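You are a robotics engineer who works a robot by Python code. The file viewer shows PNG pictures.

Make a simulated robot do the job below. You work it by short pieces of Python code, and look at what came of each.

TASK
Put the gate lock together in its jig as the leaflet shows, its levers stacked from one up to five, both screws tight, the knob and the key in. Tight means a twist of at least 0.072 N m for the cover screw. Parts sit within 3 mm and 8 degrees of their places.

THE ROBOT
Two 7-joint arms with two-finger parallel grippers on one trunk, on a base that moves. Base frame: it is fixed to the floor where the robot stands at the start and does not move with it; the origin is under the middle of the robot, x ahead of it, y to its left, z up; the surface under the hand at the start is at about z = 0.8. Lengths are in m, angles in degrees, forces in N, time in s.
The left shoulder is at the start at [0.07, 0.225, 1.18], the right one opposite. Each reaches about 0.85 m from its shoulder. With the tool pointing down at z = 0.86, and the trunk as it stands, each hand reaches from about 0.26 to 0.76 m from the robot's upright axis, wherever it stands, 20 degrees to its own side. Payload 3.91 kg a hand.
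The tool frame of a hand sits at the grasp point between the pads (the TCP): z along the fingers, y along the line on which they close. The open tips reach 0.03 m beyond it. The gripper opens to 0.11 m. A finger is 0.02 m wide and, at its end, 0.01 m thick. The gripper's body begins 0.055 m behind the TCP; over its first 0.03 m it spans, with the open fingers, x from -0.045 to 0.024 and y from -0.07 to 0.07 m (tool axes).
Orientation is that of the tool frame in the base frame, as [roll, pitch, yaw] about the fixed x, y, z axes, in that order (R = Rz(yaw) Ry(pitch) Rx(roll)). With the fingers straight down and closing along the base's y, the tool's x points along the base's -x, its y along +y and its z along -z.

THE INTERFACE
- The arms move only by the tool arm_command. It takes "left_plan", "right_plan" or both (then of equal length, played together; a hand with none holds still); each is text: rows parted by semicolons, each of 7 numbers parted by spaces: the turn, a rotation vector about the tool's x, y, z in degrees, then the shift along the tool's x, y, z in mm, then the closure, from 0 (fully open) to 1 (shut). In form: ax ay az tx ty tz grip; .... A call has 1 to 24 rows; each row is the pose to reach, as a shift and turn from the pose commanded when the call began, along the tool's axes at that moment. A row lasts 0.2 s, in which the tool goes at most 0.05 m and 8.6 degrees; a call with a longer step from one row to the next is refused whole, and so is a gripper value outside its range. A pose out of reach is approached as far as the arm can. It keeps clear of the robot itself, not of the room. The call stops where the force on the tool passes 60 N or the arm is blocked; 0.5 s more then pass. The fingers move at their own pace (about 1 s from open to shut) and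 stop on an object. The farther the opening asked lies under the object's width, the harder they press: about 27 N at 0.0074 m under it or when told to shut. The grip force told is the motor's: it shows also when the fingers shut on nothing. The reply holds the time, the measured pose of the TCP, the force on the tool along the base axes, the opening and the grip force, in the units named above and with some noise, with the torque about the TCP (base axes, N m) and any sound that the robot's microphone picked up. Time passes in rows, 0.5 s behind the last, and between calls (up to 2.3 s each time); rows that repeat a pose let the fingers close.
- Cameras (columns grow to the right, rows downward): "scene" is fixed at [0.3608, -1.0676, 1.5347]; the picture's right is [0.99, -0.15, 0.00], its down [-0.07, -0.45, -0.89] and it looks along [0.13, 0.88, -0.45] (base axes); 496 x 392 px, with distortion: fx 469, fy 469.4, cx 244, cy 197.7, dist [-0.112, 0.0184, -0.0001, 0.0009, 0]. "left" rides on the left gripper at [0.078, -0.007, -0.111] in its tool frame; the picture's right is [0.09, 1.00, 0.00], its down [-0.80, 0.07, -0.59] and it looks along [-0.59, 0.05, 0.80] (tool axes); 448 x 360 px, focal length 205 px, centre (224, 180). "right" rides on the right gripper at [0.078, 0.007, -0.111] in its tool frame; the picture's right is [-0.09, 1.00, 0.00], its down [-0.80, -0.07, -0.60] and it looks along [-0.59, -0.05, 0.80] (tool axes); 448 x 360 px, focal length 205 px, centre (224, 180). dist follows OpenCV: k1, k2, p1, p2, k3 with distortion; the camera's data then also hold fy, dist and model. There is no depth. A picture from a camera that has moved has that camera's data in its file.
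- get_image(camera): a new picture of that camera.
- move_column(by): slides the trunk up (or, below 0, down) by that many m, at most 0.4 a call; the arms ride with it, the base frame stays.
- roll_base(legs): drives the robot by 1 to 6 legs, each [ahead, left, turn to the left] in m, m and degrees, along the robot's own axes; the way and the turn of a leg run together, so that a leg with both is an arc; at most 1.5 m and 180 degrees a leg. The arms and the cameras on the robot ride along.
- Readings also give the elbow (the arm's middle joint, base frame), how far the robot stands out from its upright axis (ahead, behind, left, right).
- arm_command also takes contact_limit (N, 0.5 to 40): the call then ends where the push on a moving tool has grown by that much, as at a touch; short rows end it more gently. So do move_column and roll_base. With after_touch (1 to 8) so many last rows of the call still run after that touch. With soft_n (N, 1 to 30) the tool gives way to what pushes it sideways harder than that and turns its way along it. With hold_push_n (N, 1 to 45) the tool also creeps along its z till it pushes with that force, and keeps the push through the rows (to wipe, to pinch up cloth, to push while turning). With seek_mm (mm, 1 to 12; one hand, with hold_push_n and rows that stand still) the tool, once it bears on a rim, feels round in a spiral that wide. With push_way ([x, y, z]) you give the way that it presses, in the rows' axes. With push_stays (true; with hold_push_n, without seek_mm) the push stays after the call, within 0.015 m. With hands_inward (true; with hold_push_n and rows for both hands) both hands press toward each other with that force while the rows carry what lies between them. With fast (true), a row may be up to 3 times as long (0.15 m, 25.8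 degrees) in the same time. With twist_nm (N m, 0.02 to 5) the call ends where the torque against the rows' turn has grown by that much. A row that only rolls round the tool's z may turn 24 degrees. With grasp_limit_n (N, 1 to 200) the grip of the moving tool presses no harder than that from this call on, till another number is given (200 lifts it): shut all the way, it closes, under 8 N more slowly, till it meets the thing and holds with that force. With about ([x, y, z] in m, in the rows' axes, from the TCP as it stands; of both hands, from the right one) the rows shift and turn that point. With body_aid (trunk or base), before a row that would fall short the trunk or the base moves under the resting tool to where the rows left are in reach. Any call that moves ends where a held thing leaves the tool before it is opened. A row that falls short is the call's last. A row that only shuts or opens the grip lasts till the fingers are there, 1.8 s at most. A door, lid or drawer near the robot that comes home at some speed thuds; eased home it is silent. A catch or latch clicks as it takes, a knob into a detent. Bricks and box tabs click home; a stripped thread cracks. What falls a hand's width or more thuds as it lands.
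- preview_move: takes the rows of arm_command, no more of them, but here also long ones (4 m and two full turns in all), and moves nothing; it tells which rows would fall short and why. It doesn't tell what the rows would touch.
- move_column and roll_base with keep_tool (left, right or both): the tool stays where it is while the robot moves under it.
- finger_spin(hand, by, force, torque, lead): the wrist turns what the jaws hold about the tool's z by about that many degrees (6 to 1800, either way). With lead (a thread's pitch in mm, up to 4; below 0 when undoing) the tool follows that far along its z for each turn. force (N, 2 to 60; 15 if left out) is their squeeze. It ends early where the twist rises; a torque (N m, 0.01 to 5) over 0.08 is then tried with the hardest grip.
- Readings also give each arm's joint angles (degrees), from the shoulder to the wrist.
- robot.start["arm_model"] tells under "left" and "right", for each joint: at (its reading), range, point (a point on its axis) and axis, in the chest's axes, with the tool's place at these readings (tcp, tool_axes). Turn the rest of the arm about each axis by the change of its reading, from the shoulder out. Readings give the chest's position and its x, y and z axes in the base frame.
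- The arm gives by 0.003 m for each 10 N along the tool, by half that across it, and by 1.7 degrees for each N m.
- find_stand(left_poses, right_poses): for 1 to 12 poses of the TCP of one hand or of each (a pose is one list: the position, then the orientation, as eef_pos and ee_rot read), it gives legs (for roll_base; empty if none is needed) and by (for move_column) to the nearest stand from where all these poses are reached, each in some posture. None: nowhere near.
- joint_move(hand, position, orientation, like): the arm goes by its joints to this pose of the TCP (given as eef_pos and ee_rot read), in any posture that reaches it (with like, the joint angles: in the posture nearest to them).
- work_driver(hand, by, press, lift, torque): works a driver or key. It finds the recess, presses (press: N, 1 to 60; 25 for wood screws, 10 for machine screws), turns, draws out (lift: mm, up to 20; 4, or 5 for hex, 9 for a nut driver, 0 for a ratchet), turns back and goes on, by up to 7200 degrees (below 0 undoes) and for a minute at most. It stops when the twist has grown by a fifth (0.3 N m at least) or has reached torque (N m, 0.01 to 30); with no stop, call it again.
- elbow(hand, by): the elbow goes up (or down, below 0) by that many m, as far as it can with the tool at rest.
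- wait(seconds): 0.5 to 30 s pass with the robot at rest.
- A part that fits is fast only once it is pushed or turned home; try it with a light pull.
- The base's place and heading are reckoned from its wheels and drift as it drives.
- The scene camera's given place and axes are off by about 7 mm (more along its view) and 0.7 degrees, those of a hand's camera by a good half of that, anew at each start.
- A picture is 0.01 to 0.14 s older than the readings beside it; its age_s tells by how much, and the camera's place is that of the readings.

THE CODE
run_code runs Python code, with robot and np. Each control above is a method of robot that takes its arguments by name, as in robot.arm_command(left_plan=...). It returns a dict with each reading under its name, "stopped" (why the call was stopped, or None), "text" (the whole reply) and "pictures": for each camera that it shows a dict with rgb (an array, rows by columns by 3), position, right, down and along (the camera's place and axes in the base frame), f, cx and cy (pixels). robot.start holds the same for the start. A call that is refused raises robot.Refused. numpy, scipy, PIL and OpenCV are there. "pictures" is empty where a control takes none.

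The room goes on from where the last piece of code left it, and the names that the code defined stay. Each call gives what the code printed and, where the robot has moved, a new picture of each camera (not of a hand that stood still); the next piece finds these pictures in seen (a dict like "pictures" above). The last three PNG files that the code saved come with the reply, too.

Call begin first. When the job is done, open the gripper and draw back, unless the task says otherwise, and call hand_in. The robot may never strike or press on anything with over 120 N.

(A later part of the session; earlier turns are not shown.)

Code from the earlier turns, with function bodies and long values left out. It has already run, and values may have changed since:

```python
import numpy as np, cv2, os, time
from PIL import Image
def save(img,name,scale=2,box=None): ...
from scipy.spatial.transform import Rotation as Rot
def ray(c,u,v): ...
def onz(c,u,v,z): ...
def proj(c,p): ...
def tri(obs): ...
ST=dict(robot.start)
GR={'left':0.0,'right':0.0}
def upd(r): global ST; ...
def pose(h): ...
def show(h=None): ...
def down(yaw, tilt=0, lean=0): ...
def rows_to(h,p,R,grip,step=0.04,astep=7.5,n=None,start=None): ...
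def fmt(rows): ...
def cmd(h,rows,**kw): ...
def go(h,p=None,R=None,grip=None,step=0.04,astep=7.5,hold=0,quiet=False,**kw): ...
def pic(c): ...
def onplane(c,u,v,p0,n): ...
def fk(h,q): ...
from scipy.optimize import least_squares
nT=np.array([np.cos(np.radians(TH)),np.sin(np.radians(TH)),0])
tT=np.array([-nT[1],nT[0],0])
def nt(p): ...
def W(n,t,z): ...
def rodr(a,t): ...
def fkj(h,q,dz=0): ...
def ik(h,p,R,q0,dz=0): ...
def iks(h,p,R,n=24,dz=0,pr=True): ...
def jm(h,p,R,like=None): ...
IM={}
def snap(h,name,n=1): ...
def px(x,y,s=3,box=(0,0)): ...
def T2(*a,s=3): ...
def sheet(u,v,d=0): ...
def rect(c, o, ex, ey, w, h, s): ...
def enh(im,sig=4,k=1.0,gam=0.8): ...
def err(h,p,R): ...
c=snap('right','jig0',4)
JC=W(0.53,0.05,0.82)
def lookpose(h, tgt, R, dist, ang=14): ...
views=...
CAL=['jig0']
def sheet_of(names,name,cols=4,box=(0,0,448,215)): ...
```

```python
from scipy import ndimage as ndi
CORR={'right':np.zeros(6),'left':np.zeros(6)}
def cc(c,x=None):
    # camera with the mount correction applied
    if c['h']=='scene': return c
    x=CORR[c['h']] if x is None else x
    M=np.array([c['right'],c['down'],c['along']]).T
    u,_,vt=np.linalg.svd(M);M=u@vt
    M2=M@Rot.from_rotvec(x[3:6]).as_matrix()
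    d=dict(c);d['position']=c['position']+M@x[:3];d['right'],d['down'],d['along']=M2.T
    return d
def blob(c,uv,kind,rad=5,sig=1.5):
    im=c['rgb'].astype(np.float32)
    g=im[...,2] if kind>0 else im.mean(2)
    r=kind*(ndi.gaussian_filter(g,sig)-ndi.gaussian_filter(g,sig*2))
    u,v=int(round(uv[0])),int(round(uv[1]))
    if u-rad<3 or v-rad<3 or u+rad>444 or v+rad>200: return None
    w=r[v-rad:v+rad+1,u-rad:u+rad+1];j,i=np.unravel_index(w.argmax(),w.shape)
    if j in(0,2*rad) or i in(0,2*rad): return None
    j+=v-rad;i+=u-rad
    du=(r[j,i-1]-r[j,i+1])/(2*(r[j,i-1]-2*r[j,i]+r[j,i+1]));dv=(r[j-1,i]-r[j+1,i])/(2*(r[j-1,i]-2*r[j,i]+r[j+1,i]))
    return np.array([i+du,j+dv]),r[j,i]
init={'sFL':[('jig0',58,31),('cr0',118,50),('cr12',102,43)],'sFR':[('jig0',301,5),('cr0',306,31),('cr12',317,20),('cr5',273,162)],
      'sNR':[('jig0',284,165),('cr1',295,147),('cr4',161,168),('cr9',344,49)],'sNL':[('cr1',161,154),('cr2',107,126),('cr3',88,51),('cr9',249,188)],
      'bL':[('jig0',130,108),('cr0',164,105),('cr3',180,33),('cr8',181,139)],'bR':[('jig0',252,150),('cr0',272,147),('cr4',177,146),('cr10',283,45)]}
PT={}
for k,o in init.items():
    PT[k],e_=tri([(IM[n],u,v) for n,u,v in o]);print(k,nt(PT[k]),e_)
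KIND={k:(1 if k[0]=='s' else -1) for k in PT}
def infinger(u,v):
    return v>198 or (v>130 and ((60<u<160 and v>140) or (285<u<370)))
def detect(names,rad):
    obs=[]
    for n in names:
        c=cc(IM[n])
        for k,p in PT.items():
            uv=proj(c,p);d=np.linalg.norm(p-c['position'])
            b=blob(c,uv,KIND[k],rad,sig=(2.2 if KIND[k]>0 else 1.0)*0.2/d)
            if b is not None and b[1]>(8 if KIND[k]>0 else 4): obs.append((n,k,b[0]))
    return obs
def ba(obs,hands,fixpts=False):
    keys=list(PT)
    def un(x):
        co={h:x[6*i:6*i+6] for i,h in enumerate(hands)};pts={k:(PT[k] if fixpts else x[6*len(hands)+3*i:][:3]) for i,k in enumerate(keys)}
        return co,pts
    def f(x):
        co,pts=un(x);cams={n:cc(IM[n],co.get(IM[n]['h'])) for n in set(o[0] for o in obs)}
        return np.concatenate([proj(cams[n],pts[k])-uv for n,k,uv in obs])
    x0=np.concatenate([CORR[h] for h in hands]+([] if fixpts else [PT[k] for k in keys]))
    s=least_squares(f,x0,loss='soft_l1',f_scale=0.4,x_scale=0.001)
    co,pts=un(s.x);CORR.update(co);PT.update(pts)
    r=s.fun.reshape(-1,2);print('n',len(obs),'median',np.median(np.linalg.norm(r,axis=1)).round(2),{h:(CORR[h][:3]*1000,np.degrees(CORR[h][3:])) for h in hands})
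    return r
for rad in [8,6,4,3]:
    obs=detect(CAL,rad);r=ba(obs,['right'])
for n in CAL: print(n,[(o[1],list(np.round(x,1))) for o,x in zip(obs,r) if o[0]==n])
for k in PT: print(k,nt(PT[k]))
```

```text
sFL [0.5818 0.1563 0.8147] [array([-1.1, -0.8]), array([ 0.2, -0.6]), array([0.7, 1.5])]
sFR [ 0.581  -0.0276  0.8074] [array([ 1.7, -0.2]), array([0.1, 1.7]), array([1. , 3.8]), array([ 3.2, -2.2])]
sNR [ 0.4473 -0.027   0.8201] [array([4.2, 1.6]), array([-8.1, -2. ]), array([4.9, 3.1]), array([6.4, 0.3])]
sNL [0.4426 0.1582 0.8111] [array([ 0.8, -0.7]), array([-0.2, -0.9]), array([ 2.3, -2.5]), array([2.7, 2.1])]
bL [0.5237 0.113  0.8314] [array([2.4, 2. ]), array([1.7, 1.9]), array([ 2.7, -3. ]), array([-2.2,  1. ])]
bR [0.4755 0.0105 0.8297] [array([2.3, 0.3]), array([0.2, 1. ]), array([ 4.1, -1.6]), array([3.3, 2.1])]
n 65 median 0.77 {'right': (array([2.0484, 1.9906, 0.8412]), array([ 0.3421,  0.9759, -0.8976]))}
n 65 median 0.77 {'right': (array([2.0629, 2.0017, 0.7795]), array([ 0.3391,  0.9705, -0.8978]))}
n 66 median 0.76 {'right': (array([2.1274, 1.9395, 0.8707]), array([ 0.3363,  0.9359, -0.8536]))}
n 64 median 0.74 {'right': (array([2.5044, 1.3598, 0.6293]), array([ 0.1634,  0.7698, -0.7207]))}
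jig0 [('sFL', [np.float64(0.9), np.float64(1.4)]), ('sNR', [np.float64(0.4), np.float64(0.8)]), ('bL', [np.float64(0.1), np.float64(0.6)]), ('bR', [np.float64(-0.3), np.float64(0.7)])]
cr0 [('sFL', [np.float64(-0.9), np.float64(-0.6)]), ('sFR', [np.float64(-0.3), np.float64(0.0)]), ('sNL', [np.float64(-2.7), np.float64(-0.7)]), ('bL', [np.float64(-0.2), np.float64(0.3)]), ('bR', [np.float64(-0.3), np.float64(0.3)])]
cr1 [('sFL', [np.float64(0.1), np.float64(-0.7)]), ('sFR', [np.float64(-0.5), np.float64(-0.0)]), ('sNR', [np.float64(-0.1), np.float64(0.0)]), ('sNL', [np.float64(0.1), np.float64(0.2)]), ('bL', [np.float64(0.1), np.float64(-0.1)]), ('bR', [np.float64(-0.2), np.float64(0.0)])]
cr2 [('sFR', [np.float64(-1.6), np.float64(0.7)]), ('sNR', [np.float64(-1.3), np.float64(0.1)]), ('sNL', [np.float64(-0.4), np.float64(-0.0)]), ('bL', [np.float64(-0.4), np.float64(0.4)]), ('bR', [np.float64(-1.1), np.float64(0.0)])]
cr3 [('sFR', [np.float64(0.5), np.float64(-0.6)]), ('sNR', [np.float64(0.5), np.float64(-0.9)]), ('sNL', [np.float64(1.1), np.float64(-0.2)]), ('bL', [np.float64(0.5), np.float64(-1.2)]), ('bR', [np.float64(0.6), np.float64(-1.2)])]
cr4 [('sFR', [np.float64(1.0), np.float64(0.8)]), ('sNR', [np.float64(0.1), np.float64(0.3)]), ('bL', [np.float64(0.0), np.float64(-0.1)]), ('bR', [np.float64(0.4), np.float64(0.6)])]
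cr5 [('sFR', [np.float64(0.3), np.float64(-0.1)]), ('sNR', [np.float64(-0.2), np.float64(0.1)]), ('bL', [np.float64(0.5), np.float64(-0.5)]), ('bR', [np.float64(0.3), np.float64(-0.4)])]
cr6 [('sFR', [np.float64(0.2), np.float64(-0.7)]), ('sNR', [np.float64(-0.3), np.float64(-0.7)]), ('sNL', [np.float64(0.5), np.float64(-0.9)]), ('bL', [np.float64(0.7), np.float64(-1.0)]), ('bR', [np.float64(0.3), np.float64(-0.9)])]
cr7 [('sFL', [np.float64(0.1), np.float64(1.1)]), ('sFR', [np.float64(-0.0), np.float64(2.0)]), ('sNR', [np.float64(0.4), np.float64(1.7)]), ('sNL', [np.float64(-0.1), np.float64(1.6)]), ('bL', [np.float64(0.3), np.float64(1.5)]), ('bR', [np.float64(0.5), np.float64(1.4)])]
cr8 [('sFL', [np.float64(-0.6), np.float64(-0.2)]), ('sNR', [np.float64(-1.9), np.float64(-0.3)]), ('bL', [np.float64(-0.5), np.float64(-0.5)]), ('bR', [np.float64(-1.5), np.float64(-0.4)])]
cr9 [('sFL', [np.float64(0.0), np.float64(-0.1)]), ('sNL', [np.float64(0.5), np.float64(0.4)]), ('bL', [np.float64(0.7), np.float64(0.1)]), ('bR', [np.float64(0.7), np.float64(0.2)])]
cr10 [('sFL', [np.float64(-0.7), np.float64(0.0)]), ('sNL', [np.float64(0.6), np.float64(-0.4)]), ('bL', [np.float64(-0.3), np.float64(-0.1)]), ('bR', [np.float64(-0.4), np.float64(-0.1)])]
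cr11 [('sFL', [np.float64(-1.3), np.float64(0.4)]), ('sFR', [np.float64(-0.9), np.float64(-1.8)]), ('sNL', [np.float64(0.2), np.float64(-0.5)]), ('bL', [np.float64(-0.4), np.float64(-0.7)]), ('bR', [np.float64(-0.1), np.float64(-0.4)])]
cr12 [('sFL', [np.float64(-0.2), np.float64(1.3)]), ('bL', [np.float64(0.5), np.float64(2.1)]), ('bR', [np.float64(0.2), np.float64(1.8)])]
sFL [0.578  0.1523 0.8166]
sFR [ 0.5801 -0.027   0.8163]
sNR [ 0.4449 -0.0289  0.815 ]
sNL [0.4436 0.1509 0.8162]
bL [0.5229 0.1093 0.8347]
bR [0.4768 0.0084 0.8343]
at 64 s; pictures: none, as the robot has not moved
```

```python
def visoff(name):
    # horizontal offset (n,t in mm) of true camera vs reported one, from the jig features
    c=cc(IM[name]);obs=detect([name],3)
    d=[nt(PT[k]-onz(c,*uv,PT[k][2]))[:2] for _,k,uv in obs if k in('bL','bR','sFL')]
    return np.mean(d,0)*1000
p=W(0.50,0.06,0.895);R=down(196)
go('right',p,R,hold=2,quiet=True);err('right',p,R)
go('right',p,R,hold=2,quiet=True);err('right',p,R)
p0=pose('right')[0]
def step(h,d,**kw):
    R0=pose(h)[1];s=R0.inv().apply(W(*d));return cmd(h,[[0,0,0,*s,GR[h]]]*2,**kw)
tot=np.zeros(3)
for d in [(0,0,0)]+[(0.5,0,0)]*4+[(-0.5,0,0)]*5+[(0,0.5,0)]*4+[(0,-0.5,0)]*5+[(0,0,0.5)]*4+[(0,0,-0.5)]*5:
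    step('right',d);tot+=d;snap('right','tmp',1)
    m=nt(pose('right')[0]-p0)*1000
    print(tot,m.round(1),visoff('tmp').round(2),ST['right_ee_rot'],ST['chest position'][2])
```

```text
err mm [ 1.1 -1.6  1.3] deg [-0.12  0.07  0.2 ]
err mm [0.2 0.9 0.3] deg [-0.1  -0.03  0.2 ]
[0. 0. 0.] [-0.1  0.   0. ] [ 0.96 -0.82] [179.9, 0.0, 16.2] 1.1825
[0.5 0.  0. ] [-1.  -0.1  0.6] [-0.27 -1.34] [179.9, 0.0, 16.2] 1.1825
[1. 0. 0.] [0.8 0.8 2.7] [0.78 0.65] [179.9, 0.0, 16.2] 1.1825
[1.5 0.  0. ] [-0.2  0.6  0.5] [ 0.34 -0.47] [179.9, 0.0, 16.2] 1.1825
[2. 0. 0.] [ 0.8 -0.1  0. ] [ 0.02 -0.63] [179.9, 0.0, 16.2] 1.1825
[1.5 0.  0. ] [0.5 0.2 0. ] [ 0.38 -0.89] [179.9, 0.0, 16.2] 1.1825
[1. 0. 0.] [ 0.4  0.2 -0.1] [ 0.33 -0.57] [179.9, 0.0, 16.2] 1.1825
[0.5 0.  0. ] [-0.3  0.9  1.8] [ 0.93 -1.36] [179.9, 0.0, 16.2] 1.1825
[0. 0. 0.] [-0.2  1.8 -0.4] [ 0.84 -1.34] [179.9, 0.0, 16.2] 1.1825
[-0.5  0.   0. ] [-3.9  0.7 -0.4] [-0.38 -0.83] [179.9, 0.1, 16.2] 1.1825
[-0.5  0.5  0. ] [-3.  1.  1.] [ 0.17 -1.22] [179.9, 0.0, 16.2] 1.1825
[-0.5  1.   0. ] [-1.8  1.   1.6] [0.39 0.3 ] [179.9, 0.0, 16.2] 1.1825
[-0.5  1.5  0. ] [-1.9  1.3  1.7] [0.37 0.23] [179.9, 0.0, 16.2] 1.1825
[-0.5  2.   0. ] [-4.   2.   1.6] [-0.25 -1.15] [179.9, 0.0, 16.2] 1.1825
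[-0.5  1.5  0. ] [-1.4  2.1  1.9] [-0.61  0.13] [179.9, 0.0, 16.2] 1.1825
[-0.5  1.   0. ] [-1.1  0.4  1.1] [0.49 0.39] [179.9, 0.1, 16.2] 1.1825
[-0.5  0.5  0. ] [-0.9  0.4  1.2] [ 0.63 -0.14] [179.9, 0.0, 16.2] 1.1825
[-0.5  0.   0. ] [-1.   0.4  1.2] [ 0.61 -0.2 ] [179.9, 0.0, 16.2] 1.1825
[-0.5 -0.5  0. ] [-1.8 -1.3  0.8] [0.06 0.14] [179.9, 0.0, 16.2] 1.1825
[-0.5 -0.5  0.5] [-1.7 -1.3  0.9] [0.33 0.41] [179.9, 0.0, 16.2] 1.1825
[-0.5 -0.5  1. ] [-1.9 -1.1  2.6] [ 0.34 -0.83] [179.9, 0.0, 16.2] 1.1825
[-0.5 -0.5  1.5] [-2.3  0.   3.8] [ 0.64 -0.12] [179.9, 0.0, 16.2] 1.1825
[-0.5 -0.5  2. ] [-2.2  0.   3.8] [0.23 0.37] [179.9, 0.0, 16.2] 1.1825
[-0.5 -0.5  1.5] [-2.  -1.6  2.7] [-1.11  1.09] [179.9, 0.0, 16.2] 1.1825
[-0.5 -0.5  1. ] [-2.2 -1.6  2.7] [-0.9   1.03] [179.9, 0.0, 16.2] 1.1825
[-0.5 -0.5  0.5] [-2.1 -1.6  2.7] [-0.9   1.01] [179.9, 0.0, 16.2] 1.1825
[-0.5 -0.5  0. ] [-2.1 -0.7  1.6] [-1.13 -0.17] [179.9, 0.0, 16.2] 1.1825
[-0.5 -0.5 -0.5] [-1.6  1.5  0.4] [0.38 0.07] [179.9, 0.0, 16.2] 1.1825
at 80 s; pictures: scene, right
```

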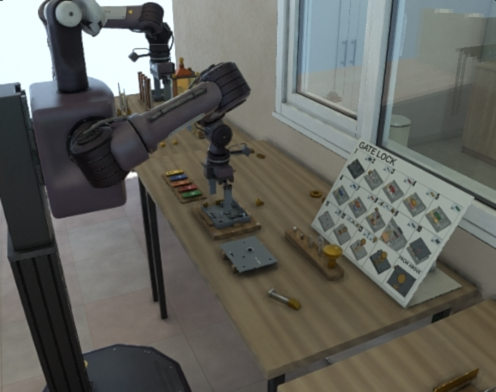

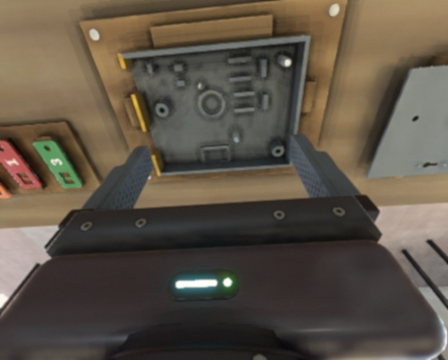

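```python
def pnp_t(c,name):
    obs=detect([name],4)
    def f(x):
        d=dict(c);d['position']=c['position']+x
        return np.concatenate([proj(d,PT[k])-uv for _,k,uv in obs])
    s=least_squares(f,np.zeros(3),loss='soft_l1',f_scale=0.3,x_scale=0.001);return s.x,len(obs),np.abs(s.fun).max()
go('right',W(0.50,0.065,0.90),down(196),hold=2,quiet=True)
snap('right','ref',2);cref=cc(IM['ref']);p0=pose('right')[0];x0=pnp_t(cref,'ref')[0]
tot=np.zeros(3)
for d in [(0,0,0)]+[(0.5,0,0)]*4+[(-0.5,0,0)]*5+[(0,0.5,0)]*4+[(0,-0.5,0)]*5+[(0,0,0.5)]*4+[(0,0,-0.5)]*5:
    step('right',d);tot+=d;c=snap('right','tmp',1)
    x,n,e_=pnp_t(cref,'tmp')
    print(tot,'vis',(nt(x-x0)*1000).round(2),n,round(e_,1),'read',(nt(pose('right')[0]-p0)*1000).round(1),'cam',(nt(c['position']-IM['ref']['position'])*1000).round(1),ST['right_joint angles'])
```

```text
[0. 0. 0.] vis [-0.14 -0.21 -0.38] 5 2.2 read [ 0.1 -0.1  0. ] cam [ 0.1 -0.   0. ] [111.9, -3.7, -118.1, 90.4, -60.3, 21.7, 4.3]
[0.5 0.  0. ] vis [ 0.83 -0.57  0.06] 5 1.1 read [0.7 0.7 1.2] cam [ 0.6 -0.8  2.1] [111.9, -3.7, -118.2, 90.3, -60.3, 21.7, 4.2]
[1. 0. 0.] vis [ 0.97 -0.95 -0.34] 5 1.4 read [1.2 0.6 1.2] cam [ 1.1 -0.9  2. ] [111.9, -3.7, -118.2, 90.2, -60.3, 21.7, 4.1]
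[1.5 0.  0. ] vis [ 2.1  -0.74  0.34] 5 1.1 read [ 1.4  0.  -0.2] cam [ 2.7 -0.9  0.5] [111.9, -3.7, -118.2, 90.1, -60.3, 21.8, 4.0]
[2. 0. 0.] vis [ 2.65 -0.24 -0.15] 5 0.5 read [2.  1.3 0.4] cam [2.6 1.8 0.3] [111.9, -3.9, -118.3, 89.7, -60.3, 22.0, 3.9]
[1.5 0.  0. ] vis [ 2.45 -0.75 -0.47] 5 1.2 read [ 3.1 -0.1  0.4] cam [ 3.4 -0.6  1.1] [111.9, -3.7, -118.3, 89.9, -60.3, 21.9, 3.8]
[1. 0. 0.] vis [ 2.17 -0.24  0.49] 4 0.8 read [1.3 0.9 0.9] cam [ 1.  -1.   1.6] [111.9, -3.8, -118.2, 90.1, -60.4, 21.8, 4.0]
[0.5 0.  0. ] vis [1.5  0.19 0.39] 4 1.0 read [0.9 1.3 0.8] cam [ 0.6 -0.6  1.6] [111.9, -3.8, -118.1, 90.1, -60.4, 21.8, 4.1]
[0. 0. 0.] vis [ 0.14 -0.27 -0.38] 5 1.7 read [-0.1  1.   1.4] cam [ 0.4 -0.1  1.2] [111.9, -3.7, -118.1, 90.4, -60.4, 21.6, 4.2]
[-0.5  0.   0. ] vis [ 0.19 -0.44 -0.63] 5 1.3 read [0.1 0.9 1.5] cam [ 0.6 -0.2  1.3] [111.9, -3.7, -118.1, 90.4, -60.4, 21.7, 4.2]
[-0.5  0.5  0. ] vis [ 0.14 -0.42 -0.72] 5 1.3 read [0.1 0.9 1.5] cam [ 0.6 -0.2  1.2] [111.9, -3.7, -118.1, 90.4, -60.4, 21.7, 4.2]
[-0.5  1.   0. ] vis [ 0.17 -0.41 -0.64] 5 1.2 read [-0.   0.9  1.5] cam [ 0.5 -0.1  1.2] [111.9, -3.7, -118.1, 90.4, -60.4, 21.7, 4.2]
[-0.5  1.5  0. ] vis [ 0.1   0.31 -1.03] 5 1.1 read [-0.3  1.   0.1] cam [0.4 1.2 1.5] [111.7, -4.0, -118.1, 90.1, -60.4, 21.6, 4.2]
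[-0.5  2.   0. ] vis [-0.01  0.67 -1.61] 5 1.1 read [-0.4  1.2  0.1] cam [0.2 1.2 1.6] [111.7, -4.0, -118.1, 90.1, -60.4, 21.6, 4.3]
[-0.5  1.5  0. ] vis [-1.47  0.83 -0.89] 4 1.4 read [-1.7  2.7  0.4] cam [-0.6  1.9  0.1] [111.8, -3.9, -117.9, 90.4, -60.5, 21.6, 4.5]
[-0.5  1.   0. ] vis [-0.63  0.13 -0.85] 5 1.4 read [-0.7  0.9  1.2] cam [0.3 0.3 1. ] [111.8, -3.8, -118.0, 90.3, -60.5, 21.6, 4.3]
[-0.5  0.5  0. ] vis [-0.66  0.04 -0.58] 5 1.6 read [-0.3  2.4  1.2] cam [0.1 0.4 1. ] [111.8, -3.7, -118.0, 90.4, -60.5, 21.6, 4.3]
[-0.5  0.   0. ] vis [-0.54 -0.67 -0.01] 5 1.1 read [1.  0.1 0.8] cam [-0.5 -1.6  1.4] [111.8, -3.5, -118.0, 90.6, -60.5, 21.5, 4.3]
[-0.5 -0.5  0. ] vis [-0.36 -1.65  0.28] 5 1.6 read [-0.8 -1.6  0.6] cam [-0.  -2.   1.6] [112.0, -3.3, -117.9, 90.8, -60.5, 21.5, 4.3]
[-0.5 -0.5  0.5] vis [ 0.01 -2.21  0.38] 5 1.8 read [-0.1 -1.2  1.2] cam [ 0.9 -1.7  2.6] [112.0, -3.3, -118.0, 90.7, -60.5, 21.6, 4.2]
[-0.5 -0.5  1. ] vis [ 0.4  -0.82  0.99] 5 1.1 read [-0.4  0.3  1.7] cam [ 0.8 -0.9  2. ] [112.2, -3.6, -118.3, 90.6, -60.0, 21.9, 4.4]
[-0.5 -0.5  1.5] vis [-0.24 -1.08  0.88] 5 1.9 read [-0.8  0.   3.3] cam [ 0.7 -0.6  3.2] [112.4, -3.7, -118.2, 90.7, -60.1, 22.0, 4.5]
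[-0.5 -0.5  2. ] vis [-0.62 -0.8   1.35] 5 1.5 read [-0.8  0.   3.3] cam [ 0.6 -0.5  3.2] [112.4, -3.7, -118.2, 90.7, -60.1, 22.0, 4.5]
[-0.5 -0.5  1.5] vis [-0.65 -0.77  1.32] 5 1.5 read [-0.8  0.   3.3] cam [ 0.7 -0.5  3.2] [112.4, -3.7, -118.2, 90.7, -60.1, 22.0, 4.5]
[-0.5 -0.5  1. ] vis [-0.35 -0.38  1.53] 5 1.1 read [0.2 2.8 2.4] cam [-0.1 -0.1  1.1] [112.2, -3.7, -118.2, 90.7, -60.1, 21.9, 4.6]
[-0.5 -0.5  0.5] vis [ 0.36 -0.41  0.41] 5 1.0 read [-1.1 -0.5  0.3] cam [ 0.9 -1.5  0.8] [112.1, -3.8, -118.4, 90.4, -60.0, 21.9, 4.4]
[-0.5 -0.5  0. ] vis [ 0.15 -1.27 -0.17] 5 1.5 read [-0.2  0.6  0.6] cam [ 0.1 -1.   0.9] [112.1, -3.6, -118.4, 90.6, -60.0, 21.8, 4.4]
[-0.5 -0.5 -0.5] vis [ 0.82 -1.68 -0.86] 5 1.3 read [ 0.6 -0.7 -0.4] cam [ 1.4 -0.7 -0.2] [112.0, -3.7, -118.5, 90.5, -59.9, 21.7, 4.3]
at 96 s; pictures: scene, right
```

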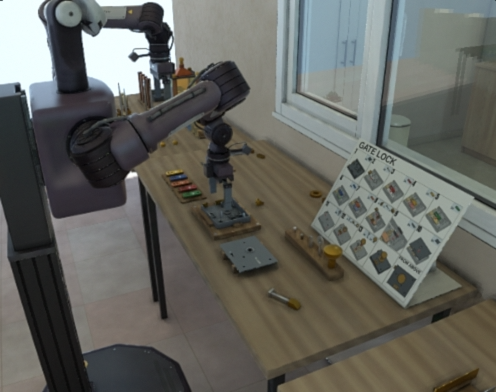

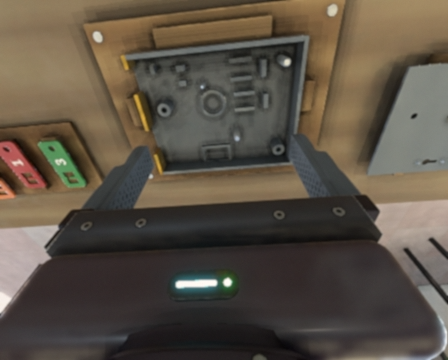

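```python
CMD={}
def resync(h): CMD[h]=pose(h)
for h in('left','right'): resync(h)
def cmd(h,rows,**kw):
    p0,R0=CMD[h]
    r=robot.arm_command(**{h+'_plan':fmt(rows)},**kw); GR[h]=rows[-1][6]; upd(r)
    special=any(k in kw for k in('soft_n','hold_push_n','about','after_touch','body_aid'))
    p1=p0+R0.apply(np.array(rows[-1][3:6])/1000);R1=R0*Rot.from_rotvec(rows[-1][:3],degrees=True)
    pm,Rm=pose(h)
    if r['stopped'] or special or np.linalg.norm(pm-p1)>0.008: resync(h)
    else:
        mv=np.linalg.norm(p1-p0)+0.1*(R1*R0.inv()).magnitude()
        g=min(0.5,mv*3) if np.linalg.norm(ST[h+'_wrist_force'])<6 else 0
        CMD[h]=(p1+g*(pm-p1),Rot.from_rotvec(g*(Rm*R1.inv()).as_rotvec())*R1)
    return r
def go(h,p=None,R=None,grip=None,step=0.04,astep=7.5,hold=0,quiet=False,**kw):
    p0,R0=CMD[h]
    p=p0 if p is None else np.array(p,float); R=R0 if R is None else R
    g=GR[h] if grip is None else grip
    while True:
        rows=rows_to(h,p,R,g,step,astep,start=CMD[h])
        last=len(rows)+hold<=24
        if last: rows+= [rows[-1]]*hold
        else: rows=rows[:min(24,len(rows)-1)]
        r=cmd(h,rows,**kw)
        if last or r['stopped']: break
    if not quiet or r['stopped']: show(h)
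    return r
def show(h=None):
    for hh in ([h] if h else ['left','right']):
        p,R=pose(hh);z=R.apply([0,0,1]);x=R.apply([-1,0,0])
        print(hh,'nt',nt(p),'yaw %.1f'%(np.degrees(np.arctan2(x[1],x[0]))%360),'z',nt(z).round(3),'F',nt(np.array(ST[hh+'_wrist_force'])).round(1),'T',ST[hh+'_torque'],'w',ST[hh+'_grip_width'],'gf',ST[hh+'_grip_force'],'q',np.round(ST[hh+'_joint angles']).astype(int),'| stop',ST.get('stopped'))
def jm(h,p,R,like=None):
    kw={} if like is None else {'like':[float(x) for x in like]}
    r=robot.joint_move(hand=h,position=[float(x) for x in p],orientation=[float(x) for x in R.as_euler('xyz',degrees=True)],**kw);upd(r);resync(h);show(h);return r
go('right',W(0.5,-0.05,0.98),down(196),quiet=True)
go('right',W(0.48,-0.3,1.0),down(196))
o=iks('left',W(0.5,0.3,1.05),down(196))
```

```text
right nt [ 0.4787 -0.2992  1.0012] yaw 195.9 z [-0.003  0.003 -1.   ] F [ 0.4  0.3 -0.4] T [-0.01, 0.02, 0.02] w 0.1099 gf 0.0 q [ 145   57 -140  119  -77   23  -38] | stop None
left [0.5  0.3  1.05]
    [-22. 135.  26. 114. -68.  36. -39.] 12 [0.2382 0.4276 1.3771]
    [ 145.   55. -134.  111.  -84.   28.  -43.] 0 [0.2567 0.4603 1.323 ]
    [153. -23. 142. 116.  48.  42.   8.] 0 [0.279  0.1172 1.4227]
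at 99 s; pictures: scene, right
```

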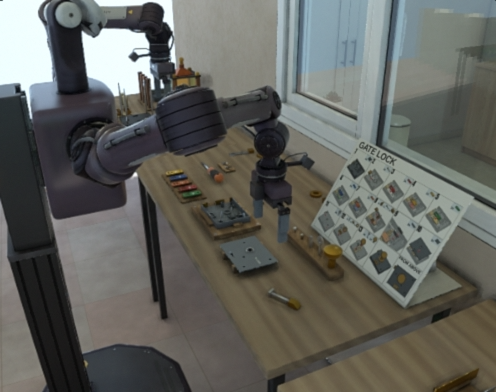

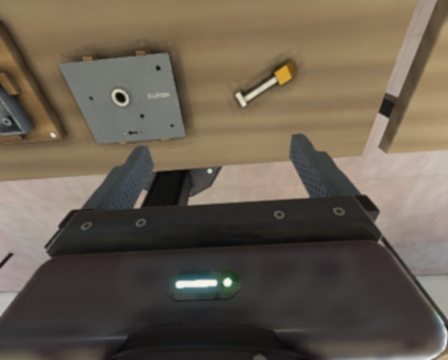

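```python
o=iks('left',W(0.5,0.3,0.98),down(196))
r=jm('left',W(0.5,0.3,0.98),down(196),like=[125,50,-130,110,-70,20,-40])
```

```text
left [0.5  0.3  0.98]
    [-32. 132.  27. 116. -63.  26. -36.] 15 [0.2635 0.4404 1.3468]
    [ 131.   60. -128.  113.  -81.   17.  -42.] 3 [0.2724 0.4746 1.2776]
    [143. -23. 143. 118.  45.  31.   7.] 0 [0.3183 0.1167 1.395 ]
left nt [0.5007 0.2996 0.9804] yaw 196.2 z [ 0.    -0.003 -1.   ] F [-0.4  0.3  0.8] T [-0.02, 0.01, 0.03] w 0.1101 gf 0.1 q [ 135   59 -133  114  -78   18  -41] | stop None
at 104 s; pictures: scene, left
```

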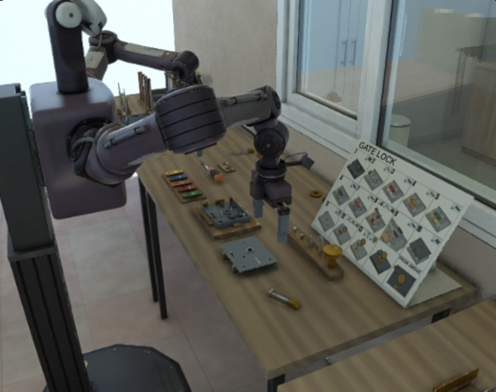

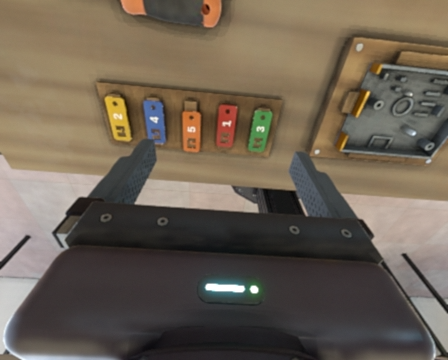

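```python
def look(h,tgt,yaw,tilt,dist,name,lean=0,ang=14,n=3,minz=0.85):
    R=down(yaw,tilt,lean);p=lookpose(h,np.array(tgt),R,dist,ang)
    tip=min((p+R.apply([sx*0.01,sy*0.065,0.03]))[2] for sx in(-1,1) for sy in(-1,1))
    assert tip>minz,tip
    r=go(h,p,R,hold=2,quiet=True)
    e_=np.linalg.norm(pose(h)[0]-p)
    if e_>0.005: print('short',name,e_);show(h)
    return snap(h,name,n)
c=look('left',W(0.47,0.35,0.815),196,-14,0.195,'lev0',minz=0.84);save(enh(c['rgb'][20:200,60:390],1.2,0.6),'a.png',4)
go('left',W(0.55,0.38,0.92),quiet=True)
c=look('left',W(0.62,0.39,0.81),196,-14,0.23,'drv0');save(enh(c['rgb'][0:200,60:390],1.2,0.6),'b.png',4)
c=look('left',W(0.78,0.48,0.81),196,-40,0.28,'far0');save(enh(c['rgb'][0:200,60:390],1.2,0.6),'c.png',4)
```

```text
at 110 s; pictures: scene, left, a.png, b.png, c.png
```

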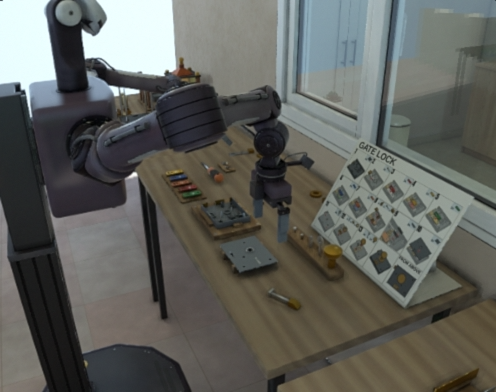

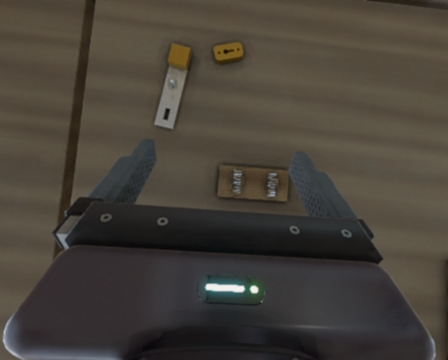

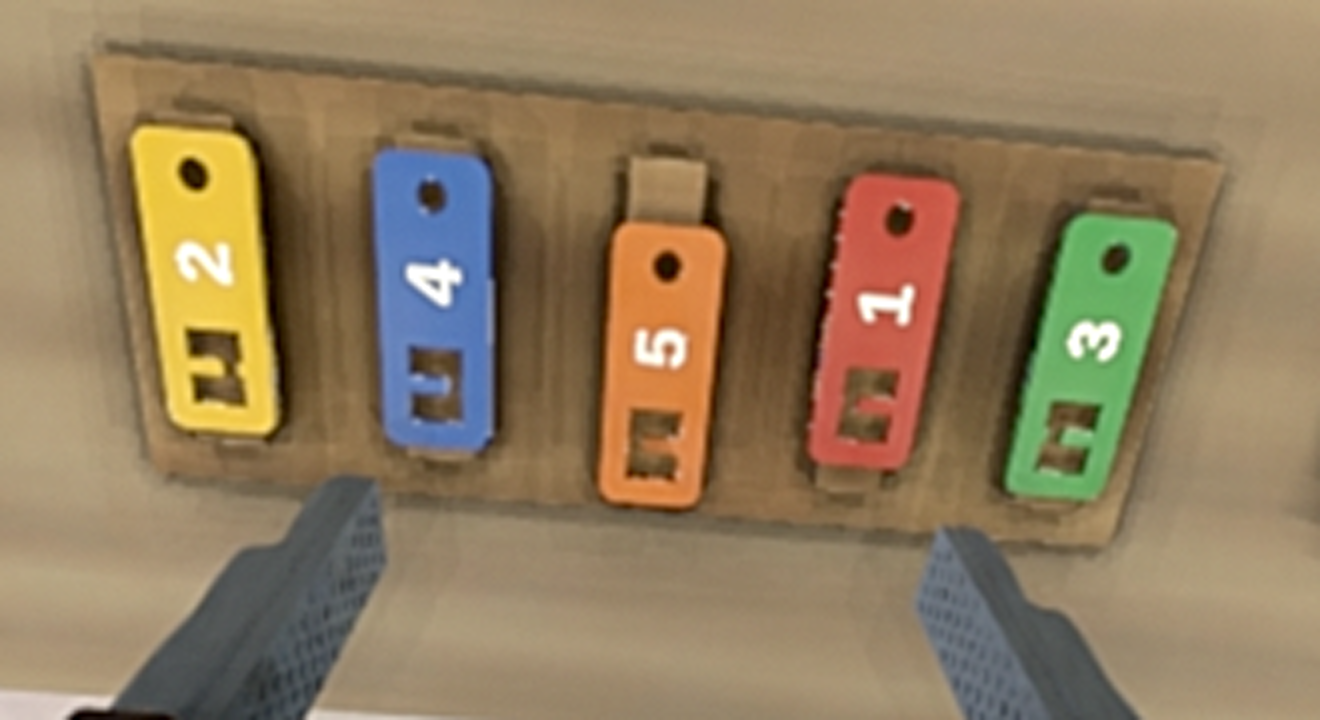

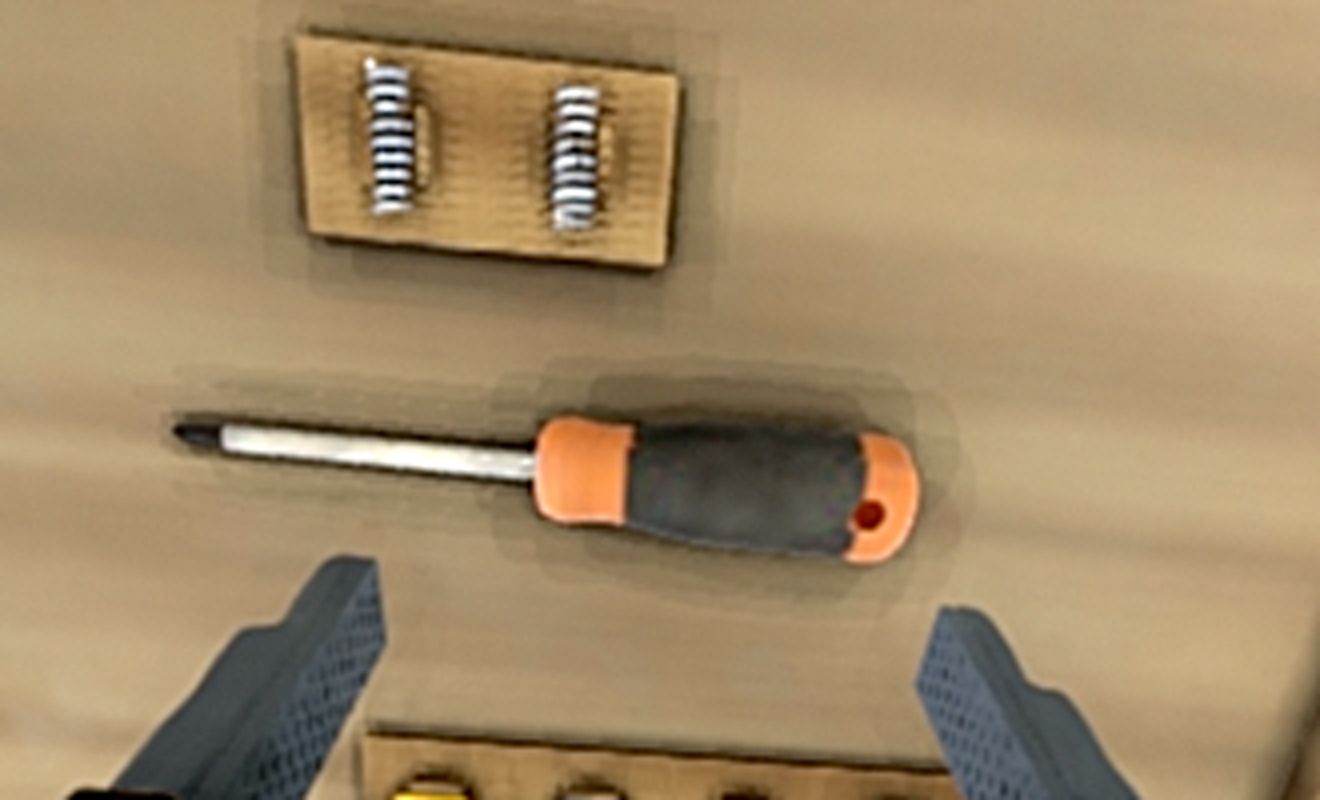

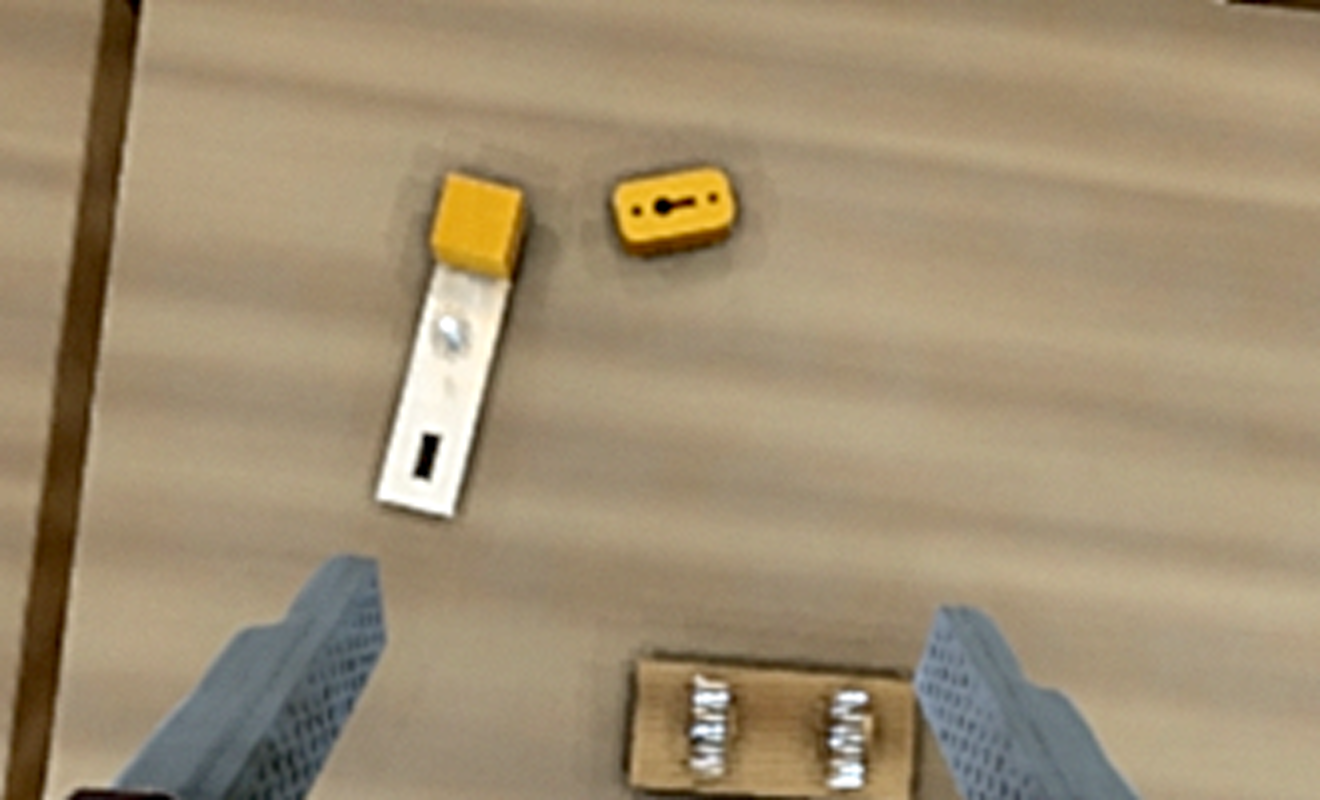

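```python
go('left',W(0.6,0.3,0.95),down(196,-10),quiet=True)
JC=W(0.515,0.06,0.82)
views=[(196,-14,0,0.21),(196,10,0,0.25),(226,0,0,0.21),(256,0,0,0.21),(286,5,0,0.22),(316,8,0,0.23),(256,0,10,0.26),(196,-25,0,0.24),(166,-14,0,0.21),(136,0,0,0.22),(106,-14,0,0.22),(76,-10,0,0.24),(106,0,0,0.26),(150,-14,-15,0.25),(196,0,0,0.21)]
CALL=[]
q=ST['left_joint angles']
for i,(y,t,l,d) in enumerate(views):
    R=down(y,t,l);p=lookpose('left',JC,R,d)
    q1,e_,m=ik('left',p,R,[100,20,-115,93,-67,8,y-212])
    if e_>2 or m<3: print('skip',i,e_,m);continue
    look('left',JC,y,t,d,'cl%d'%i,lean=l);CALL.append('cl%d'%i)
sheet_of(CALL,'a.png',3);show()
```

```text
left nt [0.4872 0.0523 0.9115] yaw 196.1 z [-0.     0.005 -1.   ] F [ 0.3  0.8 -0.3] T [-0.03, 0.01, -0.01] w 0.1101 gf 0.0 q [ 109   21 -113  109  -69   12   -4] | stop None
right nt [ 0.4792 -0.3003  1.0003] yaw 195.8 z [-0.003  0.004 -1.   ] F [-0.2 -0.6  0.9] T [-0.01, 0.01, 0.0] w 0.1099 gf 0.1 q [ 145   57 -141  119  -76   23  -38] | stop None
at 138 s; pictures: scene, left, a.png
```

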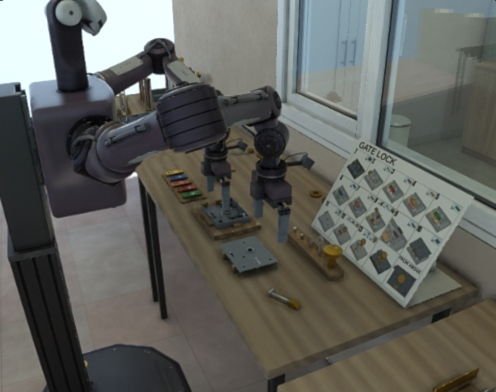

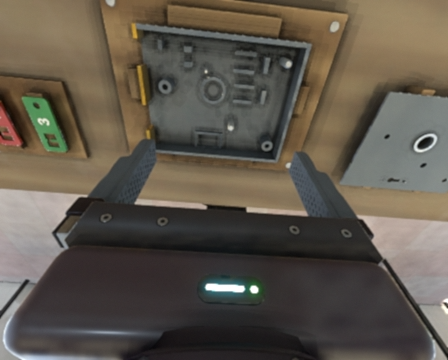

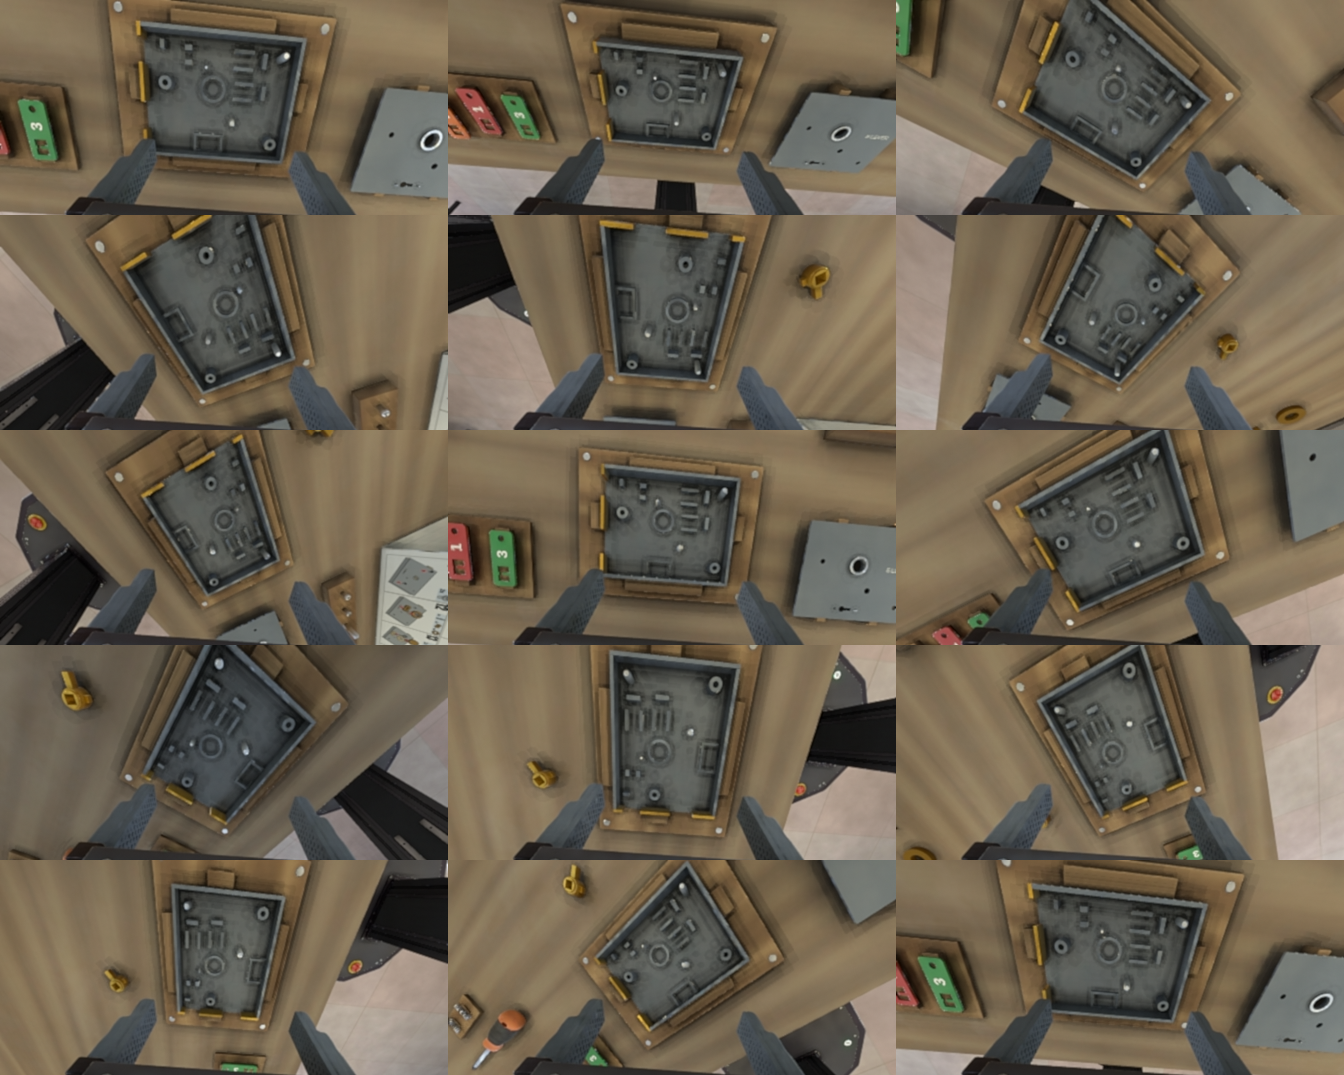

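```python
def camR(c):
    M=np.array([c['right'],c['down'],c['along']]).T;return Rot.from_matrix(M)
NOM={}
for h,names in(('right',CAL),('left',CALL)):
    off=np.array([IM[n]['tR'].inv().apply(IM[n]['position']-IM[n]['tp']) for n in names])
    Rs_=Rot.concatenate([IM[n]['tR'].inv()*camR(IM[n]) for n in names]);Rm=Rs_.mean()
    print(h,off.mean(0),off.std(0),(Rs_*Rm.inv()).as_rotvec(degrees=True).std(0),Rm.as_matrix().T)
    NOM[h]=(np.array([0.078,0.007 if h=='right' else -0.007,-0.111]),Rm)
def toolpose(c):
    o,Rm=NOM[c['h']];R=Rot.concatenate([c['tR'],camR(c)*Rm.inv()]).mean()
    return 0.5*(c['tp']+c['position']-R.apply(o)),R
def cc(c,x=None,dv=None):
    if isinstance(c,str): c=IM[c]
    if c['h']=='scene': return c
    x=CORR[c['h']] if x is None else x
    if 'fp' not in c: c['fp'],fR=toolpose(c);c['fM']=fR.as_matrix()
    dv=c.get('dv',np.zeros(6)) if dv is None else dv
    o,Rm=NOM[c['h']];Rm=Rm.as_matrix()
    Rt=cv2.Rodrigues(np.array(dv[3:6],float))[0]@c['fM'];pt=c['fp']+dv[:3]
    M=Rt@Rm@cv2.Rodrigues(np.array(x[3:6],float))[0]
    d=dict(c);d['position']=pt+Rt@(o+Rm@x[:3]);d['right'],d['down'],d['along']=M.T;d['P']=pt;d['M']=Rt
    return d
def projN(c,P):
    q=np.asarray(P)-c['position'];z=q@c['along']
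    return np.stack([c['cx']+c['f']*(q@c['right'])/z,c['cy']+c['f']*(q@c['down'])/z],-1)
def fmask(c,pad=3):
    m=np.zeros((360,448),np.uint8);m[196:]=1;w=c['w']/2
    for s in(-1,1):
        for pts in ([(x,s*y,z) for x in(-0.01,0.01) for y,z in((w,0.03),(w+0.01,0.03),(w,0.0),(w+0.012,0.01))],[(x,s*y,z) for x in(-0.012,0.012) for y,z in((w,0.012),(w+0.02,0.012),(w,-0.055),(w+0.024,-0.055))]):
            uv=projN(c,np.array(pts)@c['M'].T+c['P']);cv2.fillConvexPoly(m,cv2.convexHull(uv.round().astype(np.int32)),1)
    return cv2.dilate(m,np.ones((2*pad+1,2*pad+1),np.uint8))>0
ZZ=np.array([0,0,1.])
def patch(c,p,half,s,img=None,ex=None,ey=None):
    ex=-tT if ex is None else ex; ey=-nT if ey is None else ey
    g=np.arange(-int(half*s),int(half*s)+1)/s/1000;X,Y=np.meshgrid(g,g)
    uv=projN(c,p+X[...,None]*ex+Y[...,None]*ey).astype(np.float32)
    return cv2.remap(c['rgb'].astype(np.float32) if img is None else img,uv[...,0],uv[...,1],cv2.INTER_CUBIC),uv
def disc(c,p,r,kind,search=3.0,mask=None,ring=1.2):
    # centre of a bright (kind>0) or dark disc of radius r mm in the level plane through p
    s=5;half=r+ring+search+0.6;im,uv=patch(c,p,half,s)
    g=im[...,2] if kind>0 else im.mean(2)
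    k=np.arange(-int((r+ring)*s),int((r+ring)*s)+1)/s;rr=np.hypot(*np.meshgrid(k,k))
    a=np.clip((r-rr)*s+0.5,0,1);b=np.clip((r+ring-rr)*s+0.5,0,1)-a;K=kind*(a/a.sum()-b/b.sum())
    resp=cv2.filter2D(g,-1,K.astype(np.float32));n=g.shape[0]//2;m=int(search*s)
    w=resp[n-m:n+m+1,n-m:n+m+1];j,i=np.unravel_index(w.argmax(),w.shape)
    if j in(0,2*m) or i in(0,2*m): return None
    du=(w[j,i-1]-w[j,i+1])/(2*(w[j,i-1]-2*w[j,i]+w[j,i+1]));dv=(w[j-1,i]-w[j+1,i])/(2*(w[j-1,i]-2*w[j,i]+w[j+1,i]))
    q=p-tT*(i+du-m)/s/1000-nT*(j+dv-m)/s/1000
    an=np.linspace(0,6.28,16);e=projN(c,q+(r+ring*0.7)/1000*(np.outer(np.cos(an),nT)+np.outer(np.sin(an),tT)))
    if e.min()<1 or e[:,0].max()>446 or e[:,1].max()>358: return None
    if mask is not None and mask[e[:,1].round().astype(int),e[:,0].round().astype(int)].any(): return None
    return projN(c,q),w[j,i],q
FE={'sFL':(3.4,1),'sFR':(3.4,1),'sNR':(3.4,1),'sNL':(3.4,1),'bL':(1.8,-1),'bR':(1.8,-1)}
def occluded(c,p):
    # does the case's rim (z=0.835) hide this point?
    if p[2]>0.83: return False
    for dn,dt in((4,0),(-4,0),(0,4),(0,-4)):
        q0=p+W(dn,dt,0)/1000
        for z in (0.822,0.828,0.836):
            q=nt(q0+(c['position']-q0)*(z-q0[2])/(c['position'][2]-q0[2]))
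            if 0.461<q[0]<0.562 and -0.003<q[1]<0.126: return True
    return False
def detect(names,search=3,keys=None):
    obs=[]
    for n in names:
        c=cc(n);m=fmask(c,1)
        for k in (keys or FE):
            if occluded(c,PT[k]): continue
            b=disc(c,PT[k],FE[k][0],FE[k][1],search,m)
            if b is not None and b[1]>(12 if FE[k][1]>0 else 6): obs.append((n,k,b[0]))
    return obs
from scipy.sparse import lil_matrix
def ba2(obs,hands=('right','left'),sp=0.0006,sr=np.radians(0.12),spx=0.15):
    keys=sorted(set(o[1] for o in obs));names=sorted(set(o[0] for o in obs));nh=6*len(hands);nk=3*len(keys)
    def f(x):
        cams={n:cc(n,x[6*hands.index(IM[n]['h']):][:6] if IM[n]['h'] in hands else None,x[nh+nk+6*i:][:6]) for i,n in enumerate(names)}
        r=np.concatenate([projN(cams[n],x[nh+3*keys.index(k):][:3])-uv for n,k,uv in obs])/spx
        r=np.sign(r)*np.sqrt(2*4*(np.sqrt(1+r*r/4)-1))
        return np.r_[r,(x[nh+nk:].reshape(-1,6)/([sp]*3+[sr]*3)).ravel(),(x[:nh].reshape(-1,6)/([0.004]*3+[0.01]*3)).ravel()]
    x0=np.concatenate([CORR[h] for h in hands]+[PT[k] for k in keys]+[IM[n].get('dv',np.zeros(6)) for n in names])
    s=least_squares(f,x0,x_scale=0.001,max_nfev=15);x=s.x
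    cov=np.linalg.inv(s.jac.T@s.jac);sd=np.sqrt(np.diag(cov))
    for i,h in enumerate(hands): CORR[h]=x[6*i:6*i+6];print(h,(CORR[h][:3]*1000).round(2),np.degrees(CORR[h][3:]).round(2),'sd',(sd[6*i:6*i+3]*1000).round(2),np.degrees(sd[6*i+3:6*i+6]).round(2))
    for i,k in enumerate(keys): PT[k]=x[nh+3*i:][:3]
    for i,n in enumerate(names): IM[n]['dv']=x[nh+nk+6*i:][:6]
    r=s.fun[:2*len(obs)].reshape(-1,2)*spx;dv=x[nh+nk:].reshape(-1,6)
    print('n',len(obs),'median px',np.median(np.linalg.norm(r,axis=1)).round(3),'max',np.abs(r).max().round(2),'dv sd',(dv[:,:3].std(0)*1000).round(2),np.degrees(dv[:,3:].std(0)).round(3))
    return r
t0=time.time()
for sr_ in (6,3,2):
    obs=detect(CAL+CALL,sr_);r=ba2(obs)
for k in PT: print(k,nt(PT[k]))
print(time.time()-t0)
```

```text
right [ 0.0774  0.0058 -0.1122] [0.0012 0.0014 0.001 ] [0.0788 0.0509 0.1022] [[-0.088   0.9961 -0.0003]
 [-0.8007 -0.0709 -0.5949]
 [-0.5926 -0.0521  0.8038]]
left [ 0.0785 -0.0067 -0.1112] [0.0007 0.0011 0.0006] [0.0563 0.0736 0.081 ] [[ 0.088   0.9961 -0.0001]
 [-0.8012  0.0707 -0.5942]
 [-0.5919  0.0524  0.8043]]
right [ 3.2   0.73 -0.67] [-0.12  0.29 -0.03] sd [0.31 0.62 1.23] [0.08 0.11 0.15]
left [ 0.14 -1.89 -4.49] [-0.02 -0.18 -0.1 ] sd [0.32 0.64 1.27] [0.07 0.11 0.15]
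n 123 median px 0.088 max 0.63 dv sd [0.53 0.47 0.51] [0.069 0.052 0.073]
right [ 3.18  0.78 -0.67] [-0.11  0.3  -0.02] sd [0.31 0.62 1.23] [0.08 0.11 0.15]
left [ 0.12 -1.86 -4.5 ] [-0.02 -0.18 -0.09] sd [0.31 0.64 1.27] [0.07 0.11 0.15]
n 126 median px 0.089 max 0.66 dv sd [0.52 0.47 0.51] [0.07  0.052 0.075]
right [ 3.18  0.78 -0.67] [-0.11  0.3  -0.02] sd [0.31 0.62 1.23] [0.08 0.11 0.15]
left [ 0.11 -1.86 -4.51] [-0.02 -0.18 -0.09] sd [0.31 0.64 1.27] [0.07 0.11 0.15]
n 126 median px 0.088 max 0.64 dv sd [0.53 0.47 0.51] [0.07  0.052 0.076]
sFL [0.5801 0.1501 0.8177]
sFR [ 0.5799 -0.0283  0.8176]
sNR [ 0.446  -0.0281  0.8175]
sNL [0.4467 0.1505 0.8178]
bL [0.5251 0.1082 0.8357]
bR [0.4777 0.0081 0.8356]
32.54958939552307
at 138 s; pictures: none, as the robot has not moved
```

```python
from PIL import ImageDraw
def ortho(c,n0,t0,z,hn,ht,s,mask=False):
    # picture with n up and t to the left, centre (n0,t0), half sizes in mm
    c=cc(c) if isinstance(c,str) else c
    X,Y=np.meshgrid((np.arange(int(2*ht*s))/s-ht)/1000,(np.arange(int(2*hn*s))/s-hn)/1000)
    uv=projN(c,W(n0,t0,z)-X[...,None]*tT-Y[...,None]*nT).astype(np.float32)
    im=cv2.remap(c['rgb'].astype(np.float32),uv[...,0],uv[...,1],cv2.INTER_CUBIC)
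    if mask:
        m=cv2.remap((~fmask(c)).astype(np.float32),uv[...,0],uv[...,1],cv2.INTER_LINEAR)
        im[m<0.99]=np.nan
    return im
def grid(im,n0,t0,hn,ht,s,stepmm=10,col=(0,255,255)):
    I=Image.fromarray(np.clip(np.nan_to_num(im),0,255).astype(np.uint8));d=ImageDraw.Draw(I)
    ns=[v for v in range(int(n0*1000-hn),int(n0*1000+hn)+1) if v%stepmm==0];ts=[v for v in range(int(t0*1000-ht),int(t0*1000+ht)+1) if v%stepmm==0]
    for a in ns:
        y=(n0*1000-a+hn)*s;d.text((2,y-5),str(a),fill=col)
        for b in ts:
            x=(t0*1000-b+ht)*s;d.line([x-2,y,x+2,y],fill=col);d.line([x,y-2,x,y+2],fill=col)
    for b in ts: d.text(((t0*1000-b+ht)*s-8,2),str(b),fill=col)
    return I
def comp(names,n0,t0,z,hn,ht,s):
    ims=np.array([ortho(n,n0,t0,z,hn,ht,s,True) for n in names])
    mu=np.nanmean(ims,(1,2),keepdims=True);ims=ims/mu*np.nanmean(mu,0)
    return np.nan_to_num(np.nanmean(ims,0))
import warnings;warnings.filterwarnings('ignore')
for nm,z in(('a',0.8357),('b',0.826),('c',0.821)):
    im=comp(CAL+CALL,0.513,0.061,z,56,70,9)
    grid(enh(im,7,1.0),0.513,0.061,56,70,9).save(nm+'.png')
```

```text
at 138 s; pictures: a.png, b.png, c.png
```

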